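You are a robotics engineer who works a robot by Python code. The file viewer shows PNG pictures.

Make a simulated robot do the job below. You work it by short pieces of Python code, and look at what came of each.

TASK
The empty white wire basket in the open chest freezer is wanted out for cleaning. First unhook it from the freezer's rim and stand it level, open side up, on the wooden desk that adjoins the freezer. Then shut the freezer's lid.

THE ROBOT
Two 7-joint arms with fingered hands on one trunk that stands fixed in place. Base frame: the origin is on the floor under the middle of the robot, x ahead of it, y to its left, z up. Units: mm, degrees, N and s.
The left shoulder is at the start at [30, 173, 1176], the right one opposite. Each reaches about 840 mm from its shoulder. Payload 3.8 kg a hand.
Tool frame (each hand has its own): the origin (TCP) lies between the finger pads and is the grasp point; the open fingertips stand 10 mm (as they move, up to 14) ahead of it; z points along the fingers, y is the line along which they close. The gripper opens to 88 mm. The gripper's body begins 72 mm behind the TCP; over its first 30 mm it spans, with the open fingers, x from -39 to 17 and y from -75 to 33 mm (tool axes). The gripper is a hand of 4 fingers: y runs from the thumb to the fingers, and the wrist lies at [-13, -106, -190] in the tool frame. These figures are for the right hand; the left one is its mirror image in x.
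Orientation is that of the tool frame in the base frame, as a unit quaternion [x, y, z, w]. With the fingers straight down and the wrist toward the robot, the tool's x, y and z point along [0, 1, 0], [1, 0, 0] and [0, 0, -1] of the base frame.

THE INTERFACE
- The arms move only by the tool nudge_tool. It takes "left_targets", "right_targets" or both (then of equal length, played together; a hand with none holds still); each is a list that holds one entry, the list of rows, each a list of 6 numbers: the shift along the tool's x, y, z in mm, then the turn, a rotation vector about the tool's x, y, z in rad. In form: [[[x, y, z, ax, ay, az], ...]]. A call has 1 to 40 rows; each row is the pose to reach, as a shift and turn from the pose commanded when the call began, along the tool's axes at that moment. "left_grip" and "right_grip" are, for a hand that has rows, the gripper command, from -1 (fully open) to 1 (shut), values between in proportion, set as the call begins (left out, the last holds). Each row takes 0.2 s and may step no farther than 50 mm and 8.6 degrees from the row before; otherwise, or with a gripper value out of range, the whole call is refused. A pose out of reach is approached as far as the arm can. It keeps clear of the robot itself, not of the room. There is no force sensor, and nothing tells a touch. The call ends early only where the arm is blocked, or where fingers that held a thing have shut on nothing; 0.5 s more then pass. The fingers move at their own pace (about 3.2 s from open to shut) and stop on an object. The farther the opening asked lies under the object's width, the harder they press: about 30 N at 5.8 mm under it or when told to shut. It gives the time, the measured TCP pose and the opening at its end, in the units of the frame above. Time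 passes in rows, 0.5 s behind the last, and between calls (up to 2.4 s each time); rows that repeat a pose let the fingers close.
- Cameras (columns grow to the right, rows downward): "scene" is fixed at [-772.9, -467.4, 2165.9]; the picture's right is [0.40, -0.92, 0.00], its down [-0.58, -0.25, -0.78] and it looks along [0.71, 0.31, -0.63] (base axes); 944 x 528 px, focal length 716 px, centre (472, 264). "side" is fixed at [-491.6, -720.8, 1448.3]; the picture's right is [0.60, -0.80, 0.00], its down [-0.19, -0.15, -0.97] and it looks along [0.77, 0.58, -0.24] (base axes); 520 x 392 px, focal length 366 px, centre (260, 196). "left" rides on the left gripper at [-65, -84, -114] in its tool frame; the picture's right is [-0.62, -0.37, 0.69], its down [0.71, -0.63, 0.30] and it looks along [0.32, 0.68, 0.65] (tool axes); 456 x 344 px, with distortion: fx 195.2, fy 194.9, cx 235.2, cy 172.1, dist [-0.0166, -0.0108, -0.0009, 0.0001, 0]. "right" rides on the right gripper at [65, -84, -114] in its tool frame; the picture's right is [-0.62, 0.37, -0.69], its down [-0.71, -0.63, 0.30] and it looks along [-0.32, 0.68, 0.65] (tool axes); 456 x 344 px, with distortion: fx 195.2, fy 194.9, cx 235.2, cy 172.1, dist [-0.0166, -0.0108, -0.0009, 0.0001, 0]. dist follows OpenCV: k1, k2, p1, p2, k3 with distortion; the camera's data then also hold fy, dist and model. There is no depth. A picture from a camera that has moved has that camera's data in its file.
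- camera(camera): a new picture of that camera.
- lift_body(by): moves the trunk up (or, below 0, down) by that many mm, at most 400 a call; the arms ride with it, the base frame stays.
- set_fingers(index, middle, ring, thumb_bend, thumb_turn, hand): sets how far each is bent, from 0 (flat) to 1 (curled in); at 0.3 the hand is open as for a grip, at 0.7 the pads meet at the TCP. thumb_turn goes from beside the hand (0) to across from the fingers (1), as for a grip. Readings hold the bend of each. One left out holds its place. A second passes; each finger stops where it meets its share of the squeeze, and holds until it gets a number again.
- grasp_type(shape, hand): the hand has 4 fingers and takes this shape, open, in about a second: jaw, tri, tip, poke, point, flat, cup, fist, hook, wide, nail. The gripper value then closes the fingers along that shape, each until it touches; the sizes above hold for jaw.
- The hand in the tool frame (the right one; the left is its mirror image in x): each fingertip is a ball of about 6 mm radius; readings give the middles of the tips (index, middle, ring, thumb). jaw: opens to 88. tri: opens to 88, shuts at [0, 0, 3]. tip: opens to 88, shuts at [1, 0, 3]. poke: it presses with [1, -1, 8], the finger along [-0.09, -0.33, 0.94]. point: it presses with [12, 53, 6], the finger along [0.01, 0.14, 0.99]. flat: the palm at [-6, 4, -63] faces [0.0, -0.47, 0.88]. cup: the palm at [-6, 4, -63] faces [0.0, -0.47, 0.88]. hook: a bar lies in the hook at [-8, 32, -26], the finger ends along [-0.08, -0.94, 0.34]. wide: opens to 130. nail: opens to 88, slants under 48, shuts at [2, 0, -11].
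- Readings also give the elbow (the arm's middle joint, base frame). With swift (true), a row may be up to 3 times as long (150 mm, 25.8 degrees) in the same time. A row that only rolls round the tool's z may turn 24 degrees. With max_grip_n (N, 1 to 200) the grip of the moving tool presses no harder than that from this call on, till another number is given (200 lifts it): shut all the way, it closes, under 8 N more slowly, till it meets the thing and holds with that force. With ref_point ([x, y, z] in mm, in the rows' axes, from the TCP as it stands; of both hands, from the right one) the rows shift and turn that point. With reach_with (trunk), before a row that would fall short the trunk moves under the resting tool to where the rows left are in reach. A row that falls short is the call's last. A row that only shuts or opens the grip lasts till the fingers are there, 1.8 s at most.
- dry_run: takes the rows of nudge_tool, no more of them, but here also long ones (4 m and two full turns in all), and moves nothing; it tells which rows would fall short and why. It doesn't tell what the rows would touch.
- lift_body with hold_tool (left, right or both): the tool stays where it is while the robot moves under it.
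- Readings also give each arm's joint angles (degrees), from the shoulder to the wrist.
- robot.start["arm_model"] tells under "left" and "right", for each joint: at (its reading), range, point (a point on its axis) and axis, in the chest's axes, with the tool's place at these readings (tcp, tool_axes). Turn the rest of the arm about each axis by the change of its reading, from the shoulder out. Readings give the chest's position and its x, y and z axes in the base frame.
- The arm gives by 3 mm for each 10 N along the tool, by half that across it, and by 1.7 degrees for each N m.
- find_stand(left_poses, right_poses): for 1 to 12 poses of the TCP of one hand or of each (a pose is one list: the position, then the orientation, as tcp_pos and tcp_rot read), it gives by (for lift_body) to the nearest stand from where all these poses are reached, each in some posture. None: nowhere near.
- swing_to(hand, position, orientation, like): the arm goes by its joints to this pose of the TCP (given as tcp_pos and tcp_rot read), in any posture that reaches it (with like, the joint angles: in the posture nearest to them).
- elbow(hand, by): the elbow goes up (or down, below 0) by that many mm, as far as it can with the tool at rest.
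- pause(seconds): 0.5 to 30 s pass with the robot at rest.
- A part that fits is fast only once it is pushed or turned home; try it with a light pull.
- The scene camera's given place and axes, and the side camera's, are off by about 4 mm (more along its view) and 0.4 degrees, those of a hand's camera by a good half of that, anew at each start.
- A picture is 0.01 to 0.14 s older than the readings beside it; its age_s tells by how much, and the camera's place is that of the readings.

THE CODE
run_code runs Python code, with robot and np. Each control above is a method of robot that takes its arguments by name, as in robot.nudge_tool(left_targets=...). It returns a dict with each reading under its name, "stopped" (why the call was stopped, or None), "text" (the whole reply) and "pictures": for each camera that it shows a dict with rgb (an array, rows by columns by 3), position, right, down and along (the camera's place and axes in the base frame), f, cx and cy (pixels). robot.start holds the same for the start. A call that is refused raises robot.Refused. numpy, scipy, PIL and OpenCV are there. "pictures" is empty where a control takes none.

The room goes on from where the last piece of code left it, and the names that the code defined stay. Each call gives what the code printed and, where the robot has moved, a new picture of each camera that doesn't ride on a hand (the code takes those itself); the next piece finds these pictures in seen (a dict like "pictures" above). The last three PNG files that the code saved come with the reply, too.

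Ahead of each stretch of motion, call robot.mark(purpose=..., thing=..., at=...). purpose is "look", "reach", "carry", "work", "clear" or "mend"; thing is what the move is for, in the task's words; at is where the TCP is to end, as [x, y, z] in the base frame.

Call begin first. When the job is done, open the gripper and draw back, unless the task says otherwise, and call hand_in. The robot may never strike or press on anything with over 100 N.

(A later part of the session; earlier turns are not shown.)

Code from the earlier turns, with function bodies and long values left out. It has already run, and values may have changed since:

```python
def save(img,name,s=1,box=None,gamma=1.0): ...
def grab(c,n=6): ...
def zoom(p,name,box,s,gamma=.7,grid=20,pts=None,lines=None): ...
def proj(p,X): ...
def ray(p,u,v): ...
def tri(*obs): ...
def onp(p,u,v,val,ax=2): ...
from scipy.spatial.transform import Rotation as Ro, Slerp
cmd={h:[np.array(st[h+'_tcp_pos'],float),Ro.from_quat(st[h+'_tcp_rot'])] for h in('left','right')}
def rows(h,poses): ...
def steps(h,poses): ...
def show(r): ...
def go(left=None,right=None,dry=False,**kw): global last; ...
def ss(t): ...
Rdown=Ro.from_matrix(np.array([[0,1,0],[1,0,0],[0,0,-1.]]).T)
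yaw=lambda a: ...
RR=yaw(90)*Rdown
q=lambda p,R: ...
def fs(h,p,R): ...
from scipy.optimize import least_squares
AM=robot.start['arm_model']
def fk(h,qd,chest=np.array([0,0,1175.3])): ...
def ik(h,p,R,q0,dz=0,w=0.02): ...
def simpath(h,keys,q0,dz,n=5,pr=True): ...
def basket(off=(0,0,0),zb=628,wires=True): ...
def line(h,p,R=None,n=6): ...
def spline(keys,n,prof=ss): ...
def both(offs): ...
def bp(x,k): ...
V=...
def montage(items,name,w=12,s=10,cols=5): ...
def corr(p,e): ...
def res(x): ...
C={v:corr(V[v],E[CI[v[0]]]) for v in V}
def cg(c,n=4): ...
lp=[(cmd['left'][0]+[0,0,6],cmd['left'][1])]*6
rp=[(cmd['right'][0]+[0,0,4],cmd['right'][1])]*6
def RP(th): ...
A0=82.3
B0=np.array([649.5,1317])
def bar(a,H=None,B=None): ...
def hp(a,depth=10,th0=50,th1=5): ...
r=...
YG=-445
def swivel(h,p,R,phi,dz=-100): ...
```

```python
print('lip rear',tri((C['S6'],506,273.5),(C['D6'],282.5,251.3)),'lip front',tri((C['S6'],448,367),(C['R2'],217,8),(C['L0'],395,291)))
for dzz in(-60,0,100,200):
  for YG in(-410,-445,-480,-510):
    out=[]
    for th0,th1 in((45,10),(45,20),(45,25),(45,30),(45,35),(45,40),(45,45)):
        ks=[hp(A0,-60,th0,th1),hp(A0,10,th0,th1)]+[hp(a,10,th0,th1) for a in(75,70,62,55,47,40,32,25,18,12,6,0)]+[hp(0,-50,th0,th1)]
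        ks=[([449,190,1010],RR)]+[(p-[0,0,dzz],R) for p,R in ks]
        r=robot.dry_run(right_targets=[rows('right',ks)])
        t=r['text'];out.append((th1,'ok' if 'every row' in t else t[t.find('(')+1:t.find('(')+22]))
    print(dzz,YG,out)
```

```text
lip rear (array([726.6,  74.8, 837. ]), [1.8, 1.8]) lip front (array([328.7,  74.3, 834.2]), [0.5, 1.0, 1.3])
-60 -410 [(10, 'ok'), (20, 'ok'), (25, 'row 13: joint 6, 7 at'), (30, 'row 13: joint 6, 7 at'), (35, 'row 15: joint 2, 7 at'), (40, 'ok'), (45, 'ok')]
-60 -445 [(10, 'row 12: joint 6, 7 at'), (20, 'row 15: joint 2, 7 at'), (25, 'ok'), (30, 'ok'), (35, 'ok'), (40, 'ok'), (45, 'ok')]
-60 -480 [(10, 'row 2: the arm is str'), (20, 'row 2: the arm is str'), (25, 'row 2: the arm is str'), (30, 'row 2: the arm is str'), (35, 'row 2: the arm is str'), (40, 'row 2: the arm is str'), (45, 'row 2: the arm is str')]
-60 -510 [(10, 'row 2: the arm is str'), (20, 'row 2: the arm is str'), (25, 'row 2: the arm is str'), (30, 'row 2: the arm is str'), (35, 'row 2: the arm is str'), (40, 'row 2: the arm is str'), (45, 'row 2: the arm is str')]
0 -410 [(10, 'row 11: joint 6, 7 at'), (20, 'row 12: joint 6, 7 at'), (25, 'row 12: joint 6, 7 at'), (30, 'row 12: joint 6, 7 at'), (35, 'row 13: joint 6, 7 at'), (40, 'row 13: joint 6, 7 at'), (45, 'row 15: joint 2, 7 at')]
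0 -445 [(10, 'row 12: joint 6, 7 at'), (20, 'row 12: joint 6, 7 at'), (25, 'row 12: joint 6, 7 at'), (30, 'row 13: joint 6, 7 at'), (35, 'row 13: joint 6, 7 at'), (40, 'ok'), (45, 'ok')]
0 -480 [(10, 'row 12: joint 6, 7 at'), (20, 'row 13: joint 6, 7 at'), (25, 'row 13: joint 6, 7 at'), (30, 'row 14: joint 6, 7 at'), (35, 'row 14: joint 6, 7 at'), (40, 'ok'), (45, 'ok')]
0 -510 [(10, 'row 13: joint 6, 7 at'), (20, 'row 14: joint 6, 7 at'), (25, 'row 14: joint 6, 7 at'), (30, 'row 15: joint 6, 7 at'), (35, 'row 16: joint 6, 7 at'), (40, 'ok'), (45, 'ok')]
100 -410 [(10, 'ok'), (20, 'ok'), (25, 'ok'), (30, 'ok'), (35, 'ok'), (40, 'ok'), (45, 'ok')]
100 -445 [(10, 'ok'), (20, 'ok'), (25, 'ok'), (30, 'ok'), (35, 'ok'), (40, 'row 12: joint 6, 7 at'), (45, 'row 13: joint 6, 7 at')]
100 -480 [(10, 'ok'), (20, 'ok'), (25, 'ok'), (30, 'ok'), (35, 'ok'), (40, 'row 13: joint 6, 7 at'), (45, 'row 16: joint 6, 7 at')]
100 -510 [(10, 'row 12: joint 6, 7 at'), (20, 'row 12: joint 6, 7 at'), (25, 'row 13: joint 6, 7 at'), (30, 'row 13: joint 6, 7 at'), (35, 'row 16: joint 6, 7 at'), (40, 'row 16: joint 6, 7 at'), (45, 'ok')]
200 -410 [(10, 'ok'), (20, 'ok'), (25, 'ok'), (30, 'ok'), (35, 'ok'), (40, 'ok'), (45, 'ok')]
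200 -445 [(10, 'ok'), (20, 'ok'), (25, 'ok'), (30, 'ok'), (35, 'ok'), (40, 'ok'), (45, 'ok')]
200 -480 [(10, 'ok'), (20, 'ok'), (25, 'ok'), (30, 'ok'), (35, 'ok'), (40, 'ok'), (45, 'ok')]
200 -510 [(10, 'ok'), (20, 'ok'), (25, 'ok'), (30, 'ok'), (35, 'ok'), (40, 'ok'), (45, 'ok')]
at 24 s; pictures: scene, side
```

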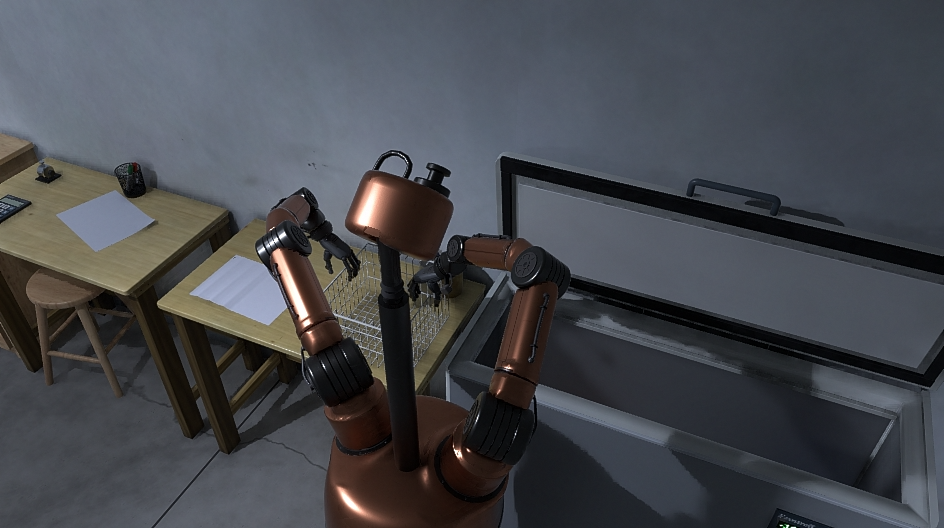

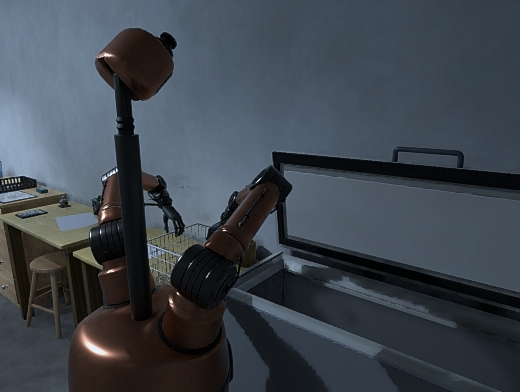

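```python
YG=-452
for dzz in(160,200,240):
    out=[]
    for th0,th1 in((45,15),(50,10),(50,20),(55,10),(55,20),(60,0),(60,10),(60,20),(65,10)):
        ks=[hp(A0,-60,th0,th1),hp(A0,10,th0,th1)]+[hp(a,10,th0,th1) for a in(75,70,62,55,47,40,32,25,18,12,6,0)]+[hp(0,-50,th0,th1)]
        ks=[(p-[0,0,dzz],R) for p,R in ks]
        t=robot.dry_run(right_targets=[rows('right',ks)])['text'];out.append((th0,th1,'ok' if 'every row' in t else t[t.find('(')+1:t.find('(')+22]))
    print(dzz,YG,out)
for a in(82,70,55,40,25,12,0):
    print(a,[list(map(int,swivel('right',*hp(a,10,52,15),phi,dz=100)[0])) for phi in(25,45,65,85)])
P8={c:cg(c) for c in ["left","right"]}
zoom(P8['left'],'l.png',(130,0,456,344),2,gamma=.8,grid=0)
zoom(P8['right'],'r.png',(0,0,330,344),2,gamma=.8,grid=0)
```

```text
160 -452 [(45, 15, 'ok'), (50, 10, 'ok'), (50, 20, 'ok'), (55, 10, 'ok'), (55, 20, 'ok'), (60, 0, 'ok'), (60, 10, 'ok'), (60, 20, 'ok'), (65, 10, 'ok')]
200 -452 [(45, 15, 'ok'), (50, 10, 'ok'), (50, 20, 'ok'), (55, 10, 'ok'), (55, 20, 'ok'), (60, 0, 'ok'), (60, 10, 'ok'), (60, 20, 'ok'), (65, 10, 'ok')]
240 -452 [(45, 15, 'ok'), (50, 10, 'ok'), (50, 20, 'ok'), (55, 10, 'ok'), (55, 20, 'ok'), (60, 0, 'row 14: joint 2, 6 at'), (60, 10, 'ok'), (60, 20, 'ok'), (65, 10, 'ok')]
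82 [[37, 30, 13, 78, -90, -18, 57], [57, 36, 46, 78, -122, -6, 74], [67, 46, 69, 78, -74, 9, 12], [70, 58, 87, 78, -94, 22, 17]]
70 [[57, 21, 24, 103, -62, -33, 23], [82, 31, 61, 103, -57, -19, 4], [90, 45, 80, 103, -10, -9, -56], [91, 60, 94, 103, -127, 16, 48]]
55 [[81, 22, 34, 122, -61, -54, 6], [103, 35, 65, 122, -62, -38, -5], [111, 51, 81, 122, -55, -23, -24], [112, 68, 93, 122, -13, -12, -76]]
40 [[91, 37, 28, 126, -74, -72, -6], [110, 48, 53, 126, -79, -54, -11], [120, 63, 69, 126, -85, -36, -15], [125, 80, 81, 126, -92, -17, -16]]
25 [[96, 59, 21, 115, -89, -82, -13], [112, 67, 40, 115, -100, -64, -11], [123, 79, 55, 115, -113, -48, -6], [131, 94, 67, 115, -134, -33, 9]]
12 [[97, 79, 18, 94, -99, -89, -11], [109, 85, 34, 94, -113, -75, -7], [120, 95, 48, 94, -129, -62, 2], [128, 106, 61, 94, -150, -52, 15]]
0 [[93, 101, 16, 61, -101, -99, -1], [102, 105, 31, 61, -117, -89, 3], [110, 111, 46, 61, -135, -80, 9], [116, 119, 61, 61, -154, -74, 18]]
at 24 s; pictures: scene, side, l.png, r.png
```

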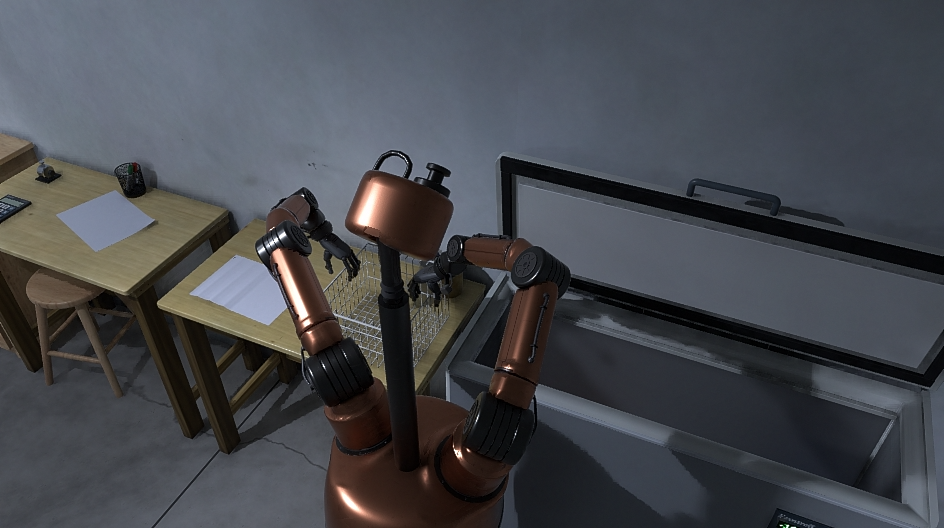

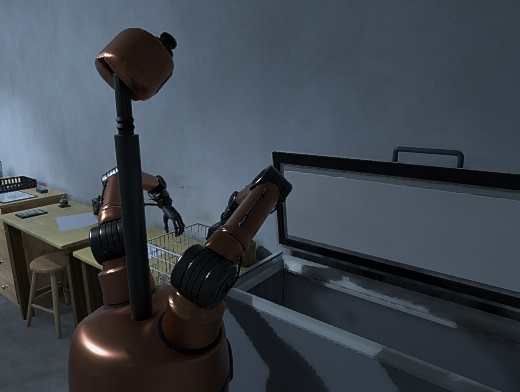

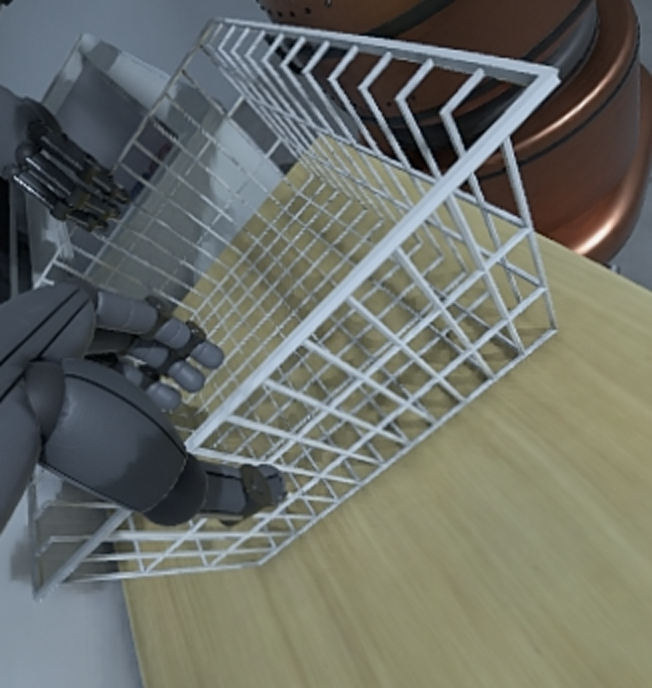

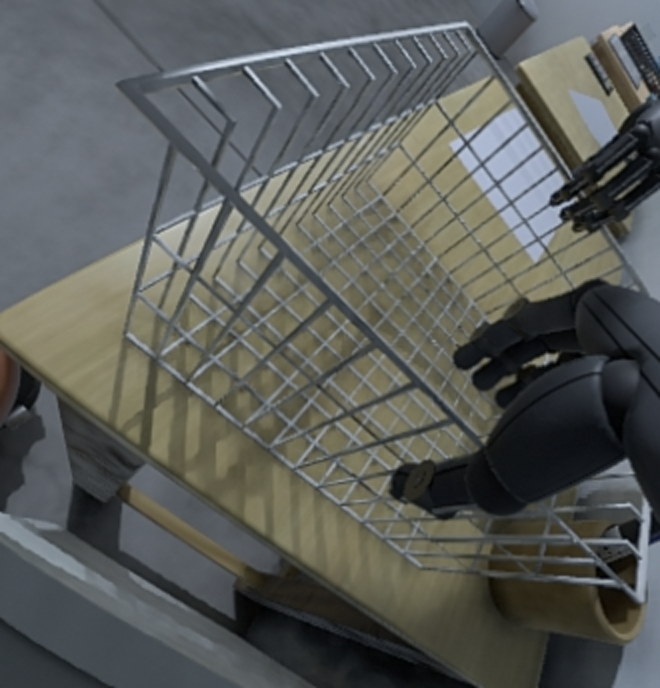

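```python
robot.mark(purpose="clear",thing="white wire basket",at=[449,195,1095])
r=robot.lift_body(by=180)
for h in cmd: cmd[h][0]=cmd[h][0]+[0,0,180]
show(r)
P9={c:cg(c) for c in ["left","right"]}
zoom(P9['left'],'l.png',(0,0,456,344),3,gamma=.8)
th0,th1=55,18
pre=hp(A0,-55,th0,th1);print(pre[0])
p0,R0=cmd['right']
N=28
ps=spline([p0,(470,0,1200),(520,-270,1345),(575,-420,1378),pre[0]],N)
rv=(R0.inv()*pre[1]).as_rotvec()
rp=[(p,R0*Ro.from_rotvec(rv*ss((i+1)/(N-2)))) for i,p in enumerate(ps)]
r=go(None,rp+[hp(a,10,th0,th1) for a in(A0,72,62,52,42,32,22,12,0)]+[hp(0,-50,th0,th1)],dry=True)
print(steps('right',rp))
```

```text
stopped None clock 27.0 chest [1.2, -0.3, 1254.8]
left [449.7, 451.6, 1096.6] [1.0, 0.003, -0.009, 0.002] gap 47.5 bend [0.48, 0.48, 0.48, 0.49, 1.0] q [48.4, 48.4, 20.6, 55.9, -1.3, 87.6, -122.2] elb [214.7, 414.7, 1367.9]
   err [0.7 0.1 0.6] [-0.23  0.03  0.35] tips [[-5.0, 30.9, 2.1], [9.3, 30.2, 3.1], [23.4, 30.3, -0.1], [-0.7, -31.0, 1.8]]
right [449.0, 196.3, 1094.6] [0.0, 1.0, 0.001, -0.01] gap 49.9 bend [0.48, 0.48, 0.48, 0.46, 1.0] q [-10.5, 61.8, 31.8, 84.0, -22.2, 33.2, -46.1] elb [322.8, -148.6, 1400.3]
   err [0.  1.3 0.6] [ 0.11  0.15 -0.  ] tips [[4.6, 30.8, 3.3], [-8.5, 30.1, 2.9], [-24.0, 29.4, 1.1], [-0.3, -31.0, 3.2]]
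[ 617.953296   -452.         1362.05336244]
right max step (np.float64(93.6), np.float64(5.5)) 38
every row is in reach
right fingertips at the last pose, as now bent (base frame): [[251.0, -446.0, 889.0], [251.0, -460.0, 889.0], [249.0, -475.0, 889.0], [232.0, -451.0, 831.0]]
(np.float64(41.0), np.float64(5.5))
at 27 s; pictures: scene, side, l.png
```

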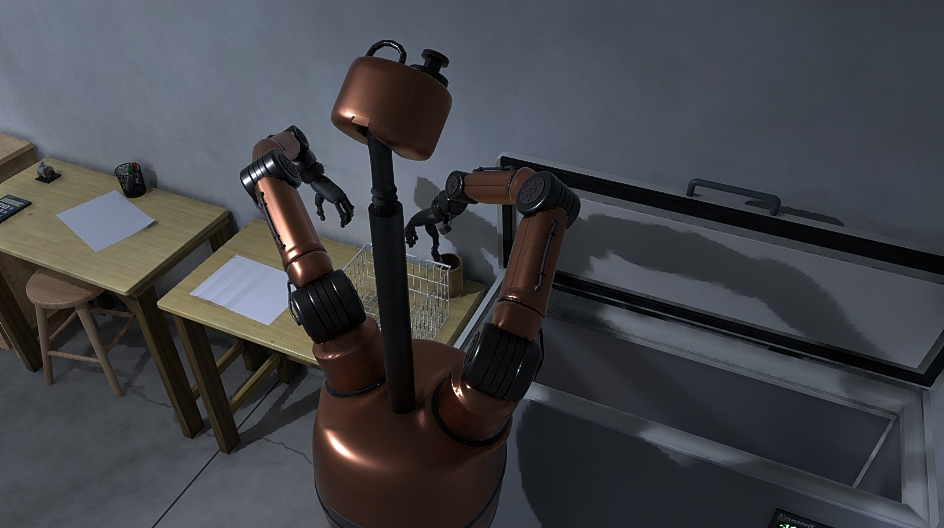

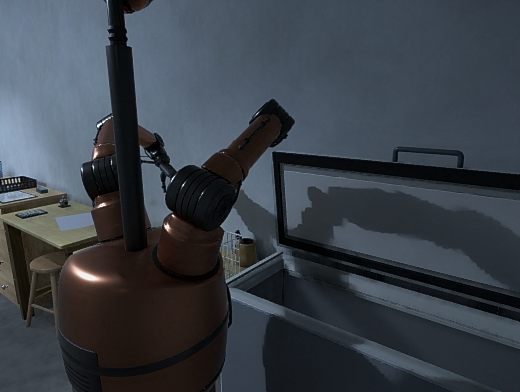

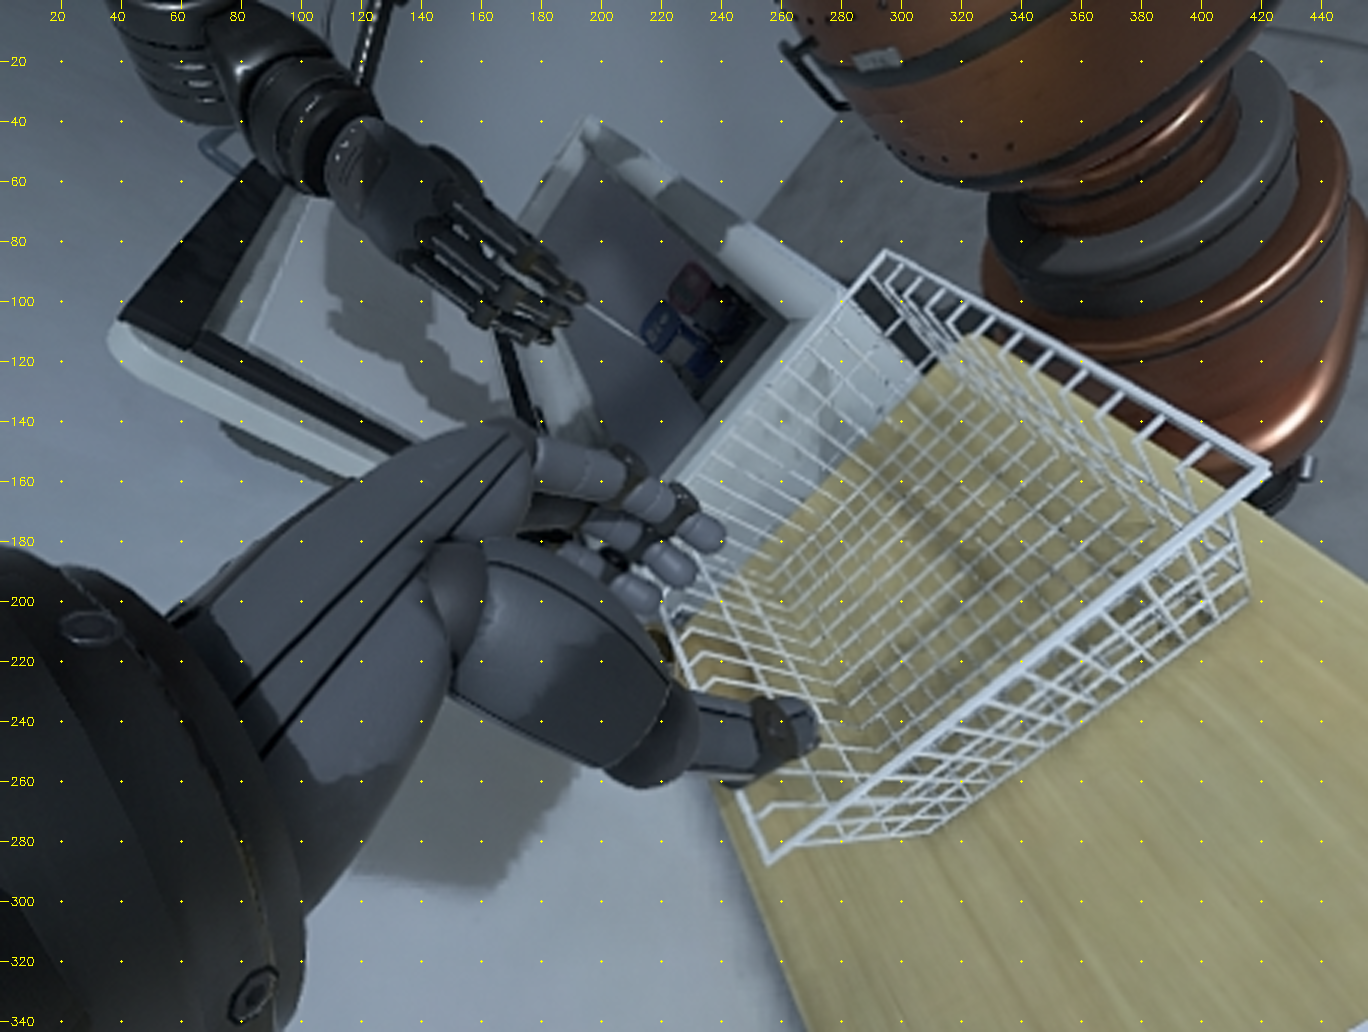

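```python
robot.mark(purpose="reach",thing="freezer's lid (handle)",at=[655,-452,1309])
r=go(None,rp)
P10={c:cg(c,6) for c in ["left","right","scene","side"]}
hl=[((649.5,-372,1317),(649.5,-558,1317))]
zoom(P10['right'],'r.png',(0,0,456,344),3,gamma=.7,lines=hl)
zoom(P10['left'],'l.png',(20,10,240,190),5,gamma=.7,lines=hl)
```

```text
right max step (np.float64(41.0), np.float64(5.5)) 28
stopped None clock 33.0 chest [0.9, -0.6, 1254.9]
left [449.3, 450.6, 1096.6] [1.0, 0.003, -0.008, 0.002] gap 47.5 bend [0.48, 0.48, 0.48, 0.49, 1.0] q [48.4, 48.2, 20.6, 56.1, -1.3, 87.6, -122.2] elb [213.6, 418.2, 1368.3]
   err [ 0.3 -0.9  0.6] [-0.23 -0.08  0.35] tips [[-5.0, 30.9, 2.1], [9.3, 30.2, 3.1], [23.4, 30.3, -0.1], [-0.7, -31.0, 1.8]]
right [618.2, -453.1, 1361.2] [0.673, 0.677, 0.212, 0.211] gap 49.9 bend [0.48, 0.48, 0.48, 0.46, 1.0] q [62.7, 27.1, 53.3, 77.1, -1.9, 14.2, -41.5] elb [132.7, -394.5, 1469.2]
   err [ 0.2 -1.1 -0.9] [-0.02  0.2   0.33] tips [[4.6, 30.8, 3.3], [-8.5, 30.1, 2.9], [-24.0, 29.4, 1.1], [-0.3, -31.0, 3.2]]
at 33 s; pictures: scene, side, r.png, l.png
```

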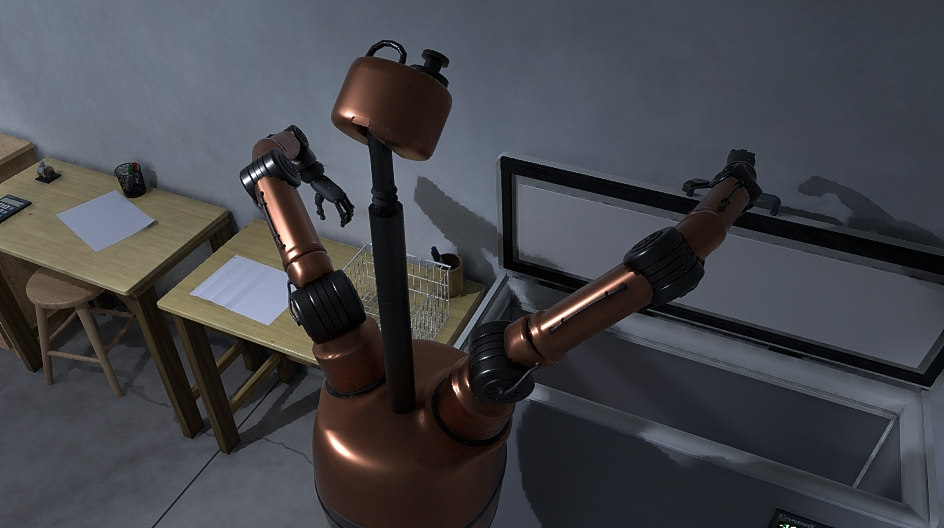

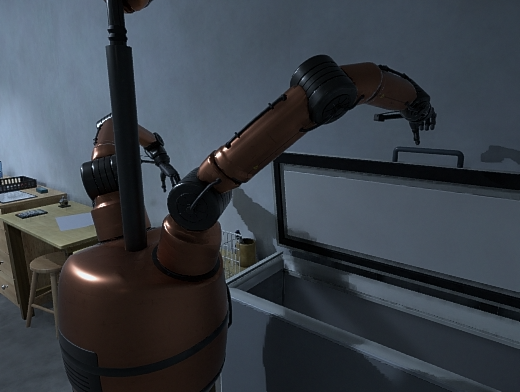

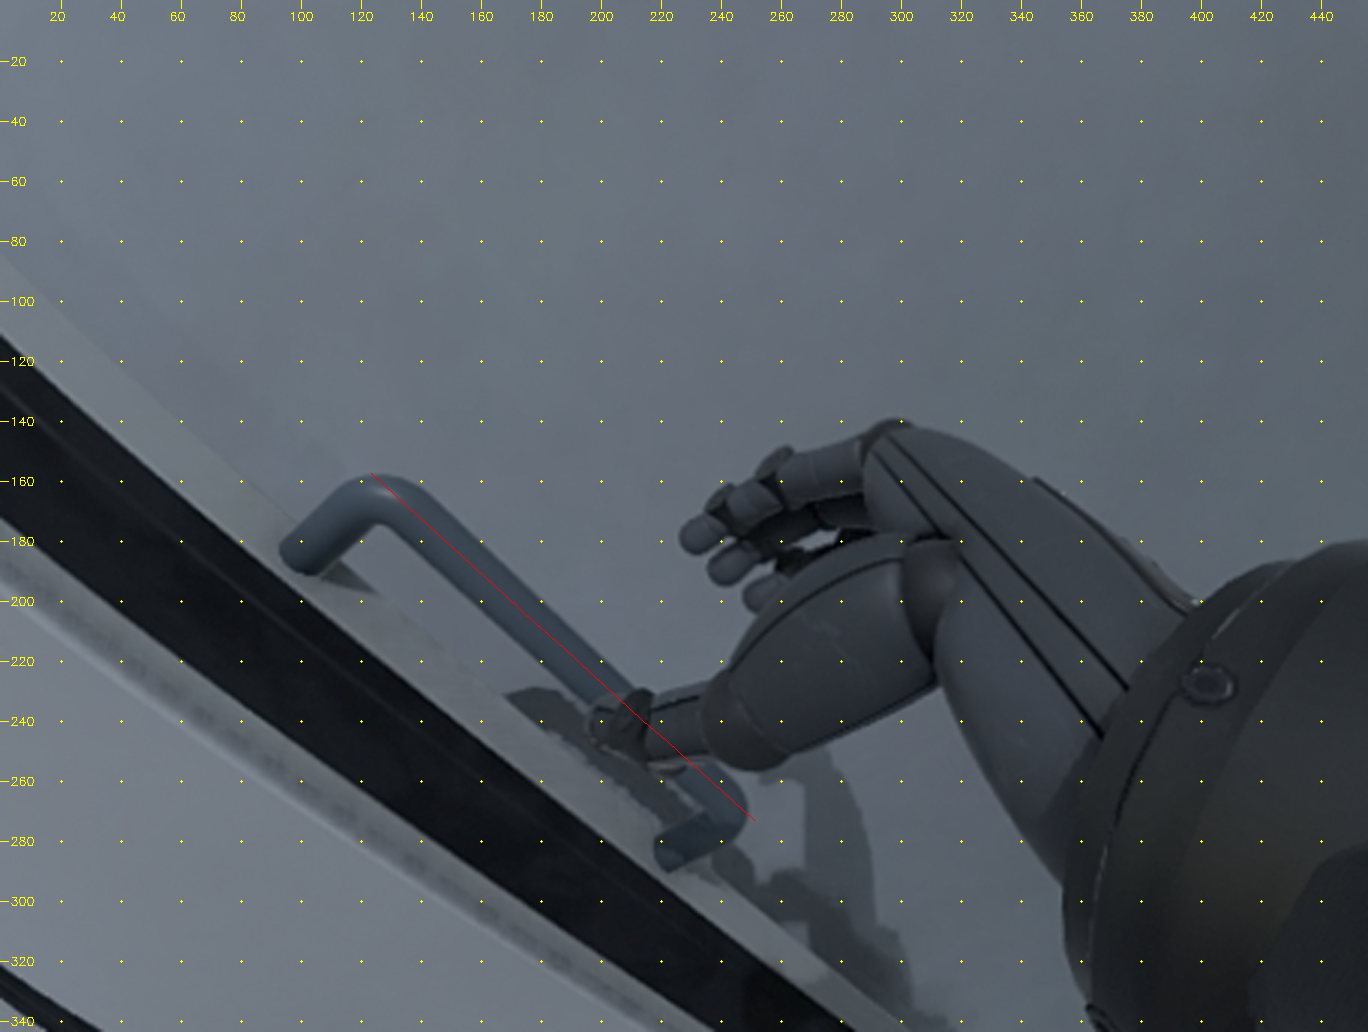

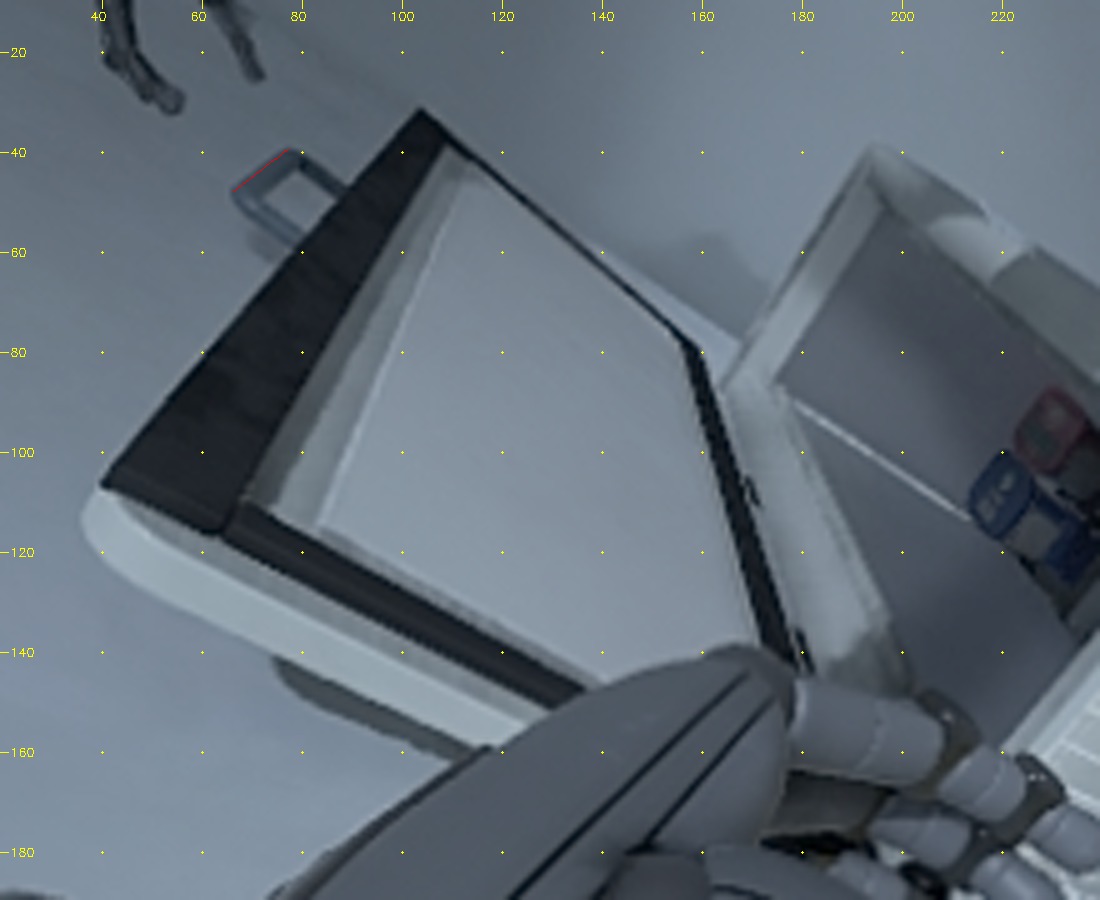

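```python
L10,R10,S10,D10=[P10[c] for c in("left","right","scene","side")]
print('gTL',tri((L10,39.7,106),(S10,501,157.5),(D10,272,151.7),(C['L0'],253.5,176.3)))
print('pTL',tri((L10,83,114.5),(S10,518.6,183.5),(C['R1'],315,23)))
print('handle bases',tri((R10,100.5,184.5),(S10,689,194)),tri((R10,223,283),(S10,773,213)))
print('bends',tri((R10,126,165.5),(S10,692.8,181.9),(D10,395.9,149.4),(L10,67.8,48)),tri((R10,242.5,269.5),(S10,775.6,199.2),(D10,459.3,153.7),(L10,77.7,41.3)))
print('gBR',tri((S10,929,386.5),(L10,158.5,79.5)),'lip rear R',tri((S10,921,390),(L10,164,86.5)),'lip front R',tri((S10,929,526),(L10,194,39)))
for y in(-995,-1003): print(y,'gTR',onp(L10,103.7,31,y,1),'gBR',onp(L10,158,79.5,y,1),onp(S10,929,386.5,y,1),'lip',onp(L10,163.5,86.5,y,1),onp(L10,194,38.5,y,1),onp(S10,921,390,y,1))
print('hinge blk',tri((S10,634,308),(L10,179,138)),tri((S10,779,349),(L10,169.5,108)))
zoom(C['R2'],'r.png',(240,230,380,344),8,gamma=.5)
zoom(C['L2'],'l.png',(80,0,240,344),3,gamma=.5)
zoom(P9['right'],'r9.png',(0,0,456,344),3,gamma=.6)
```

```text
gTL (array([ 645.5,   73.8, 1269.7]), [0.8, 2.7, 3.8, 4.6])
pTL (array([ 650. ,   26.4, 1202. ]), [0.7, 0.4, 0.4])
handle bases (array([ 658.8, -375.5, 1274.8]), [0.5, 0.5]) (array([ 659.6, -556.7, 1274.9]), [0.5, 0.5])
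bends (array([ 648.9, -378.8, 1313.6]), [0.5, 0.2, 0.8, 0.1]) (array([ 653.7, -551.5, 1312.8]), [2.3, 1.1, 2.4, 0.3])
gBR (array([  693.5, -1005.4,   887.3]), [2.6, 2.6]) lip rear R (array([  718.3, -1005. ,   838.6]), [4.3, 4.3]) lip front R (array([  336.2, -1008.7,   831.8]), [0.0, 0.0])
-995 gTR [ 632.3 -995.  1267. ] gBR [ 695.  -995.   894.1] [ 663.8 -995.   909.9] lip [ 715.4 -995.   840.6] [ 334.3 -995.   836.8] [ 692.8 -995.   867.1]
-1003 gTR [  633.6 -1003.   1267.2] gBR [  696.6 -1003.    892.5] [  685.5 -1003.    890.9] lip [  717.1 -1003.    838.7] [  334.  -1003.    834.9] [  715.  -1003.    847.4]
hinge blk (array([ 732.5, -298.6,  835.1]), [0.4, 0.4]) (array([ 740.1, -679.3,  826.2]), [1.6, 1.6])
at 33 s; pictures: r.png, l.png, r9.png
```

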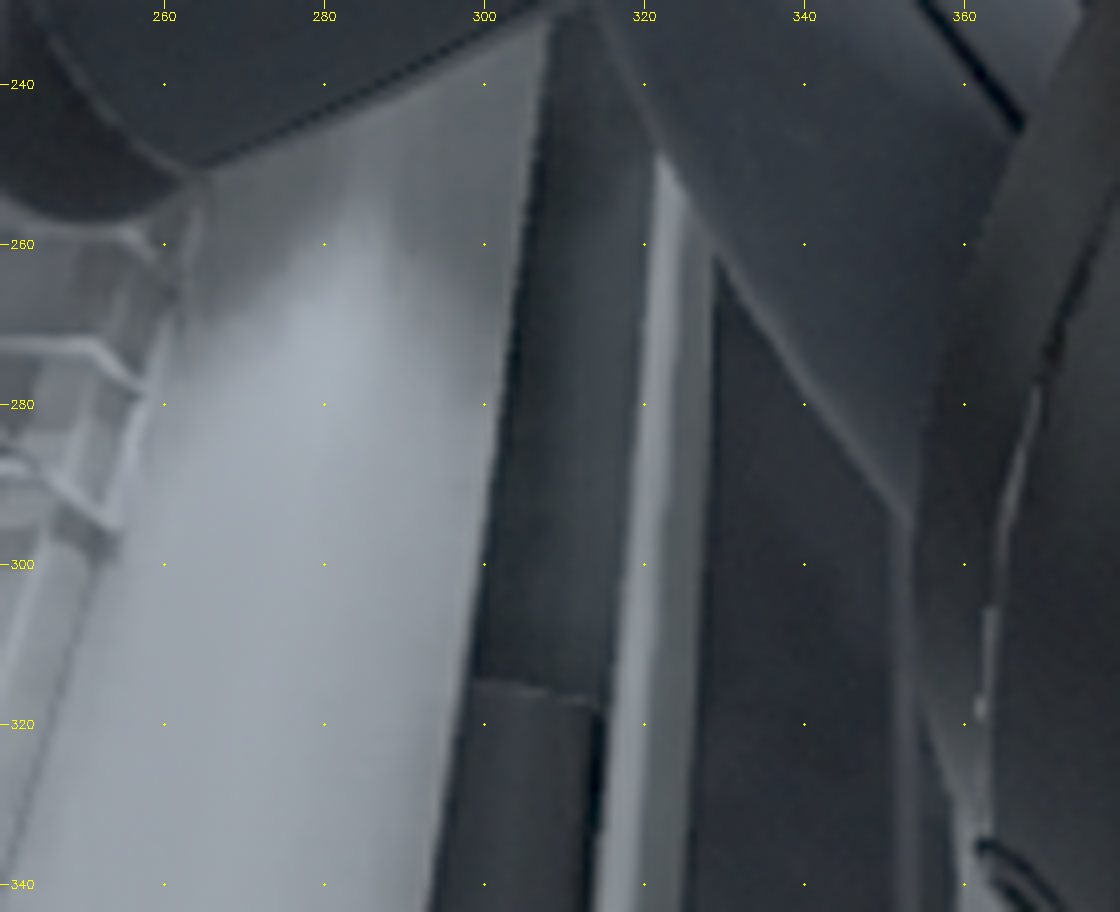

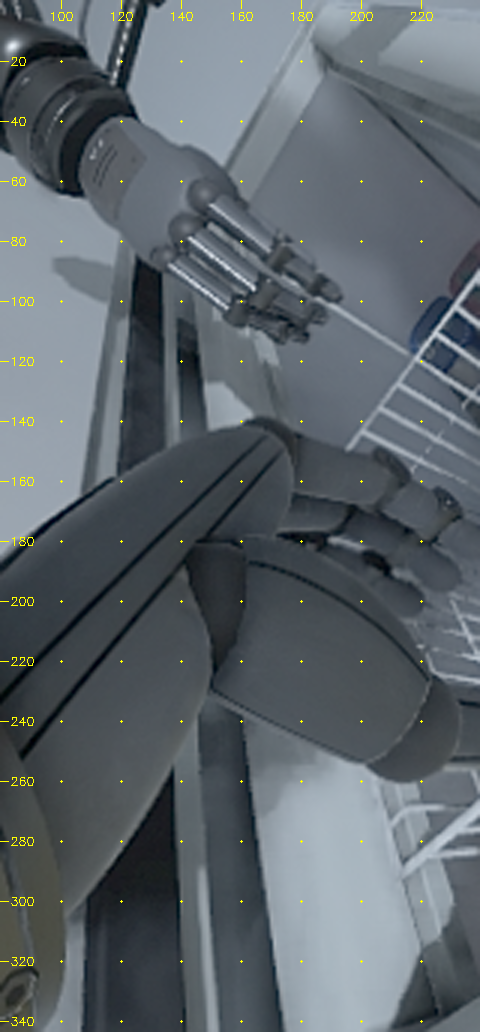

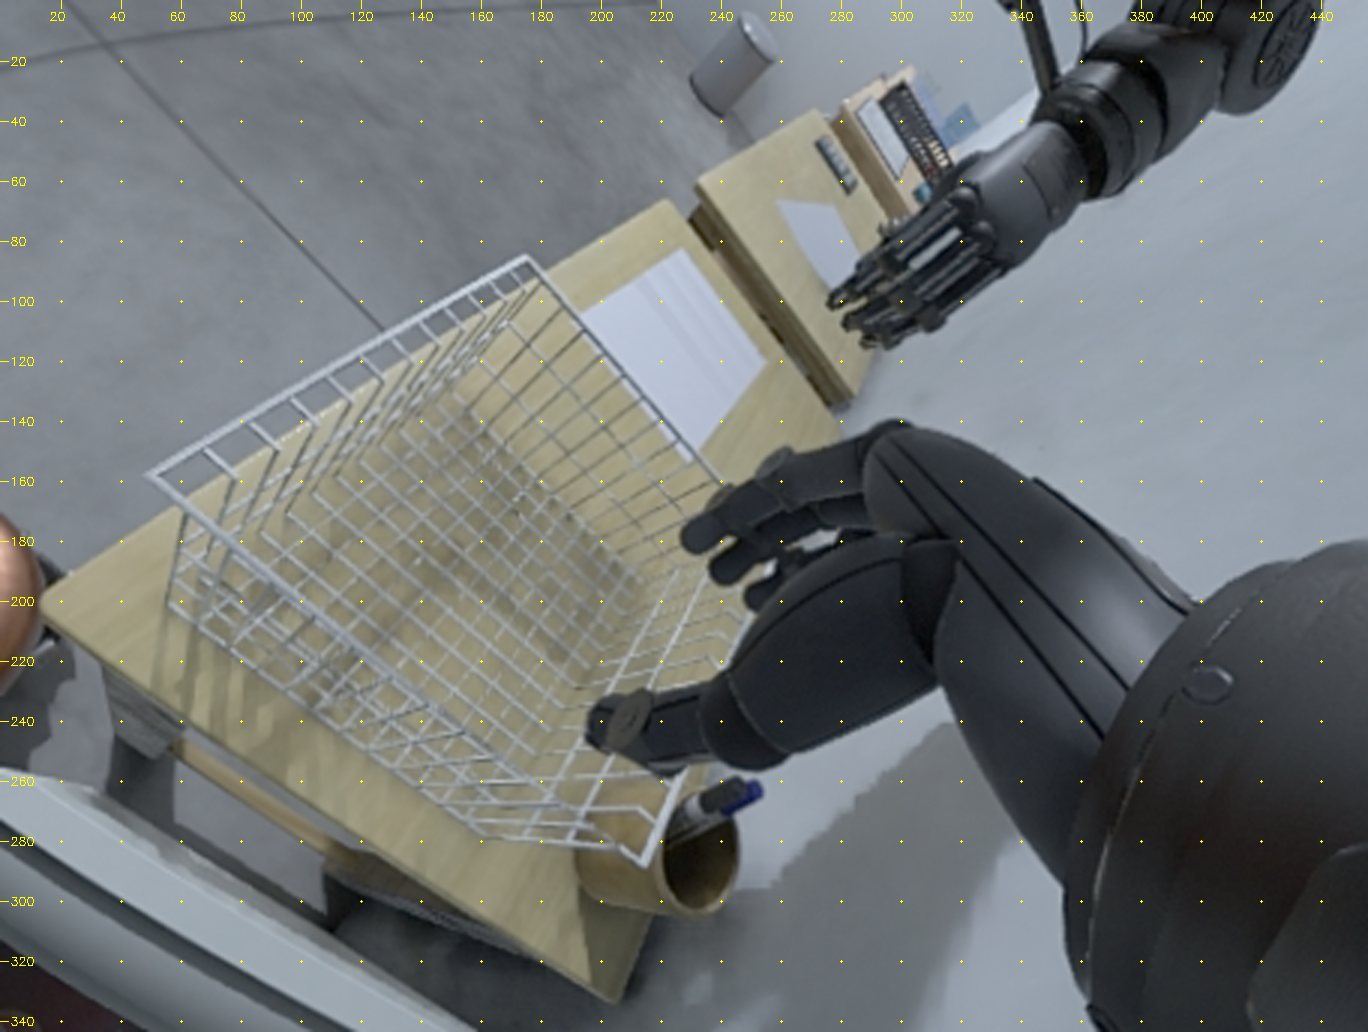

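```python
H=np.array([738.7,875.6]);A0=81.5;B0=np.array([650.5,1316.5])
g=hp(A0,10,th0,th1)
rp=line('right',g[0],g[1],6)
arc=[hp(A0*(1-ss(i/32)),10,th0,th1) for i in range(1,33)]
r=go(None,rp+arc+[hp(-1.5,10,th0,th1),hp(0,-50,th0,th1)],dry=True)
if 'every row' in r['text']:
    r=go(None,rp)
    r=go(None,[tuple(cmd['right'])],right_grip=1)
    P11={c:cg(c,4) for c in ["left","right"]}
    zoom(P11['right'],'r.png',(100,90,320,300),5,gamma=.6)
    zoom(P11['left'],'l.png',(20,0,140,100),8,gamma=.7)
```

```text
right max step (np.float64(65.2), np.float64(1.7)) 40
every row is in reach
right fingertips at the last pose, as now bent (base frame): [[254.0, -446.0, 897.0], [254.0, -460.0, 897.0], [252.0, -475.0, 898.0], [235.0, -451.0, 839.0]]
right max step (np.float64(15.9), np.float64(0.0)) 6
stopped None clock 34.6 chest [0.9, -0.5, 1254.9]
left [449.3, 450.6, 1096.6] [1.0, 0.003, -0.008, 0.002] gap 47.5 bend [0.48, 0.48, 0.48, 0.49, 1.0] q [48.4, 48.2, 20.6, 56.1, -1.3, 87.6, -122.2] elb [213.6, 418.2, 1368.3]
   err [ 0.3 -0.9  0.6] [-0.23 -0.08  0.35] tips [[-5.0, 30.9, 2.1], [9.3, 30.2, 3.1], [23.4, 30.3, -0.1], [-0.7, -31.0, 1.8]]
right [656.6, -452.2, 1309.0] [0.673, 0.676, 0.212, 0.211] gap 49.9 bend [0.48, 0.48, 0.48, 0.46, 1.0] q [55.8, 35.5, 48.0, 72.9, -5.2, 10.2, -42.5] elb [168.8, -403.7, 1435.6]
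   err [ 0.4 -0.2  0.7] [0.   0.18 0.26] tips [[4.6, 30.8, 3.3], [-8.5, 30.1, 2.9], [-24.0, 29.4, 1.1], [-0.3, -31.0, 3.2]]
right max step (np.float64(0.0), np.float64(0.0)) 1
stopped None clock 36.9 chest [2.7, -0.8, 1254.9]
left [451.1, 450.9, 1097.8] [1.0, 0.003, -0.009, 0.002] gap 47.5 bend [0.48, 0.48, 0.48, 0.49, 1.0] q [48.4, 48.2, 20.6, 56.1, -1.3, 87.6, -122.2] elb [213.6, 418.2, 1368.3]
   err [ 2.1 -0.6  1.8] [-0.23  0.03  0.35] tips [[-5.0, 30.9, 2.1], [9.3, 30.2, 3.1], [23.4, 30.3, -0.1], [-0.7, -31.0, 1.8]]
right [659.1, -451.7, 1299.5] [0.674, 0.678, 0.21, 0.205] gap 5.3 bend [0.71, 0.71, 0.69, 0.69, 1.0] q [55.6, 36.2, 47.7, 73.0, -5.3, 10.2, -42.6] elb [171.7, -405.1, 1428.7]
   err [ 2.9  0.3 -8.8] [0.29 0.87 0.43] tips [[5.0, 6.7, 2.1], [-7.8, 3.6, 1.1], [-23.4, 8.7, -0.9], [0.2, -3.0, -0.2]]
at 37 s; pictures: scene, side, r.png, l.png
```

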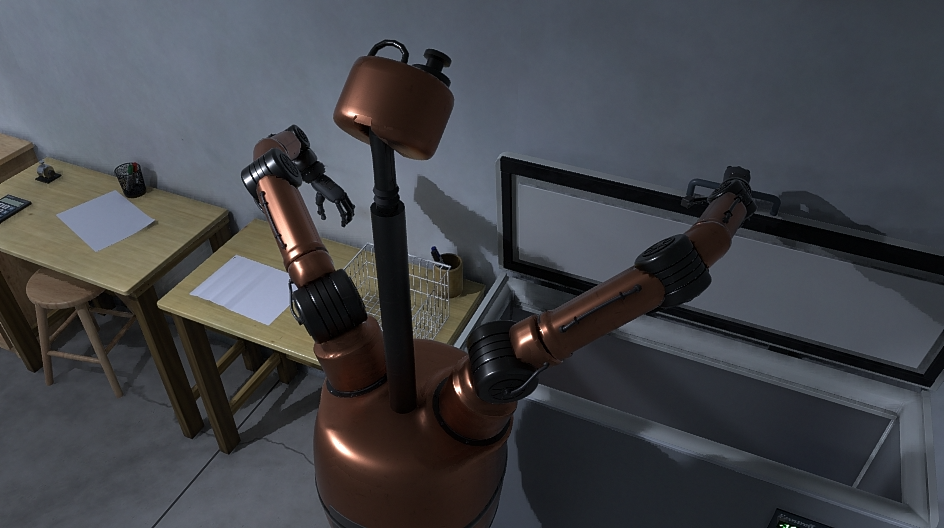

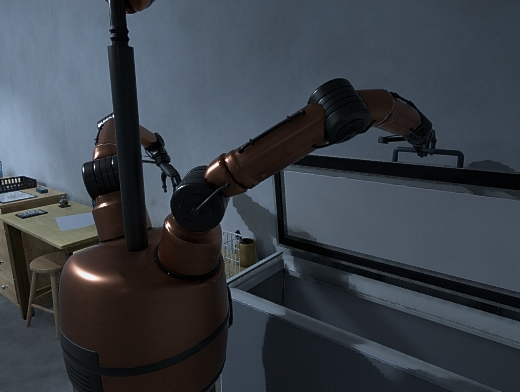

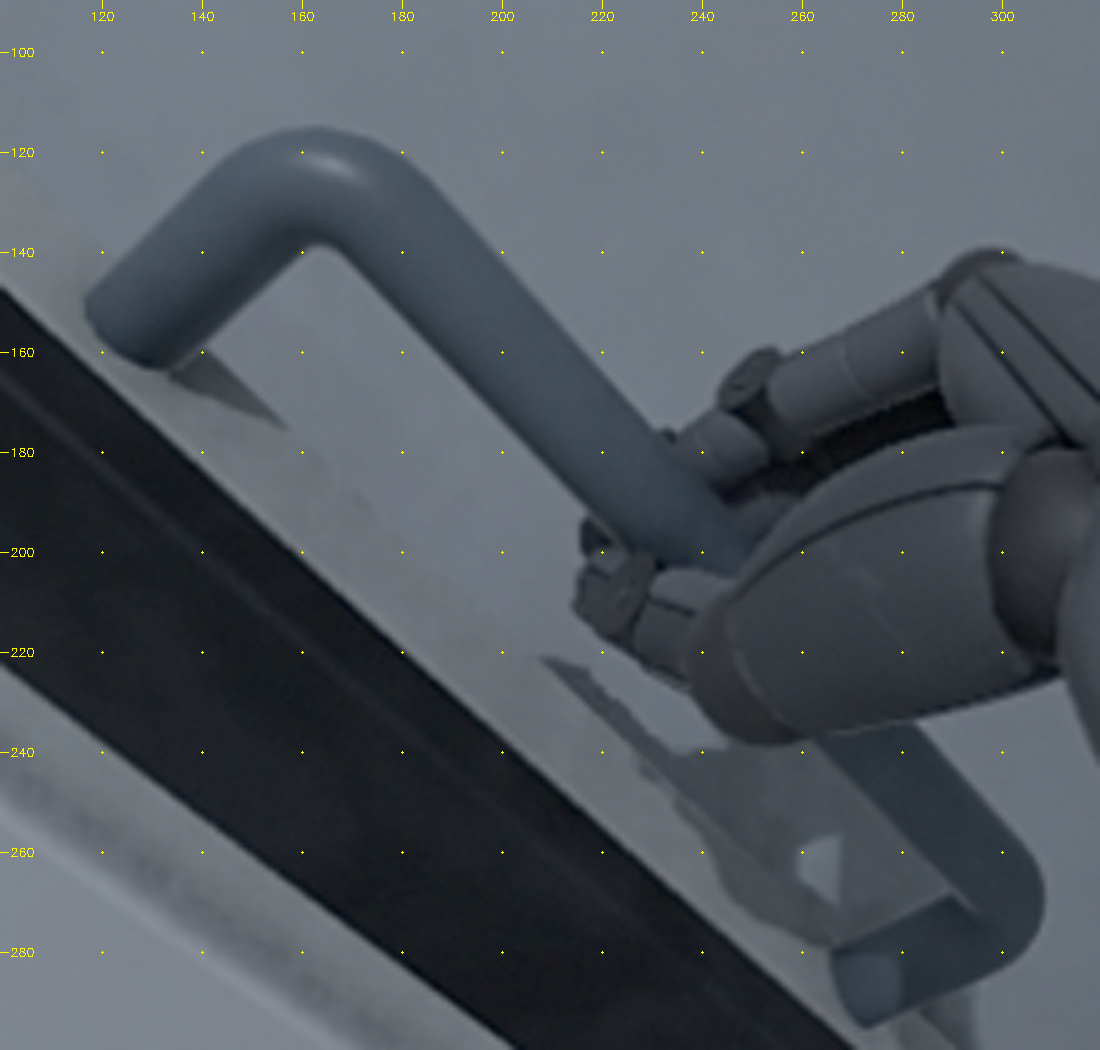

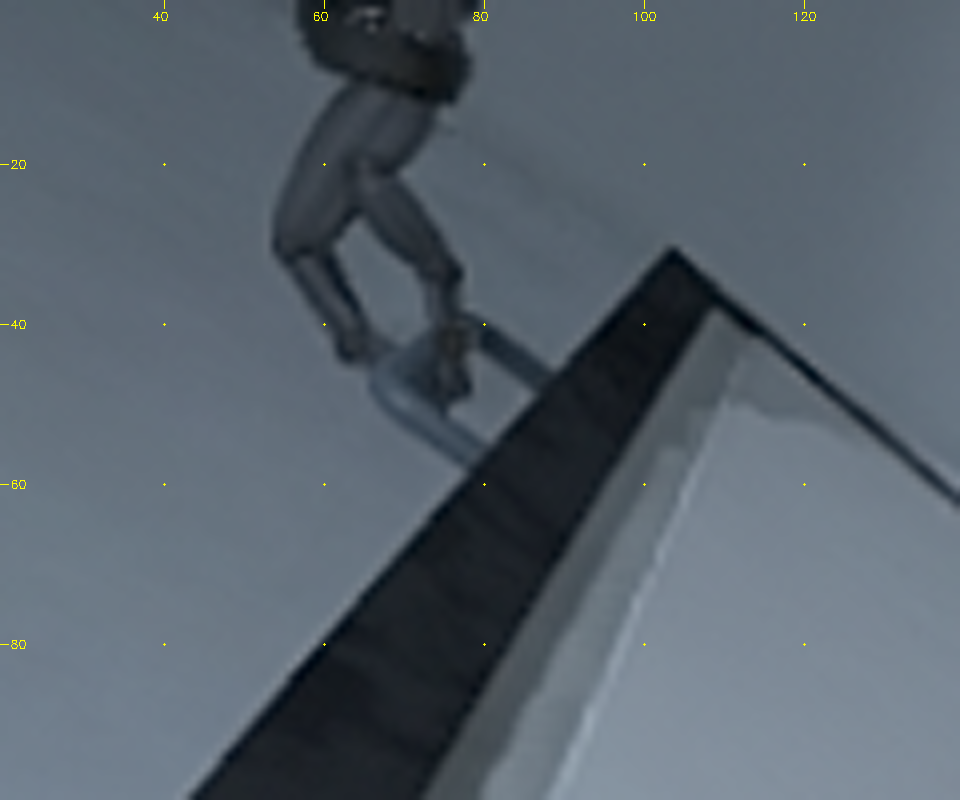

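```python
def hq(a,depth=19,yo=3):
    b=bar(a);R=RP(th1+(th0-th1)*a/A0)
    return (np.array([b[0],YG,b[1]])+R.apply([0,-yo,depth]),R)
n=24;A1=25
arc=[hq(A0+(A1-A0)*ss(i/n),10+9*min(1,i/3),3*min(1,i/3)) for i in range(1,n+1)]
r=go(None,arc+[hq(a) for a in(20,15,10,5,0,-1.5)]+[hq(0,-50)],dry=True)
if 'every row' in r['text']:
    robot.mark(purpose="work",thing="freezer's lid",at=[float(v) for v in hq(0)[0].round()])
    r=go(None,arc)
    P12={c:cg(c,5) for c in ["left","right","scene","side"]}
    b=bar(A1);hl=[((b[0],-372,b[1]),(b[0],-558,b[1]))]
    zoom(P12['right'],'r.png',(60,40,360,344),3,gamma=.6,lines=hl)
    g=bar(A1,B=np.array([645.5,1269.7]));gp=[(g[0],73.8,g[1])]
    zoom(P12['left'],'l.png',(100,0,300,200),5,gamma=.7,lines=hl,pts=gp)
    zoom(P12['side'],'d.png',(190,180,450,340),5,gamma=.7,lines=hl,pts=gp)
```

```text
right max step (np.float64(74.1), np.float64(2.3)) 31
every row is in reach
right fingertips at the last pose, as now bent (base frame): [[244.0, -446.0, 872.0], [243.0, -459.0, 870.0], [242.0, -474.0, 875.0], [240.0, -450.0, 865.0]]
right max step (np.float64(27.1), np.float64(1.6)) 24
stopped None clock 43.4 chest [1.2, -0.0, 1256.1]
left [447.8, 452.8, 1098.0] [1.0, 0.003, -0.008, 0.002] gap 47.5 bend [0.48, 0.48, 0.48, 0.49, 1.0] q [48.5, 48.3, 20.6, 56.1, -1.3, 87.5, -122.2] elb [211.2, 412.8, 1372.3]
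   err [-1.2  1.3  2. ] [-0.23 -0.08  0.35] tips [[-5.0, 30.9, 2.1], [9.3, 30.2, 3.1], [23.4, 30.3, -0.1], [-0.7, -31.0, 1.8]]
right [337.5, -451.3, 1033.7] [0.611, 0.61, 0.358, 0.355] gap 0.6 bend [0.71, 0.73, 0.72, 0.72, 1.0] q [101.3, 56.1, 29.9, 119.2, -88.5, -72.4, -12.7] elb [-6.2, -493.7, 1300.9]
   err [0.1 0.7 0.2] [0.25 0.08 0.05] tips [[4.8, 2.6, 1.2], [-10.2, -1.6, -1.3], [-22.2, 1.0, -2.2], [-1.3, 1.5, -0.5]]
at 43 s; pictures: scene, side, r.png, l.png, d.png
```

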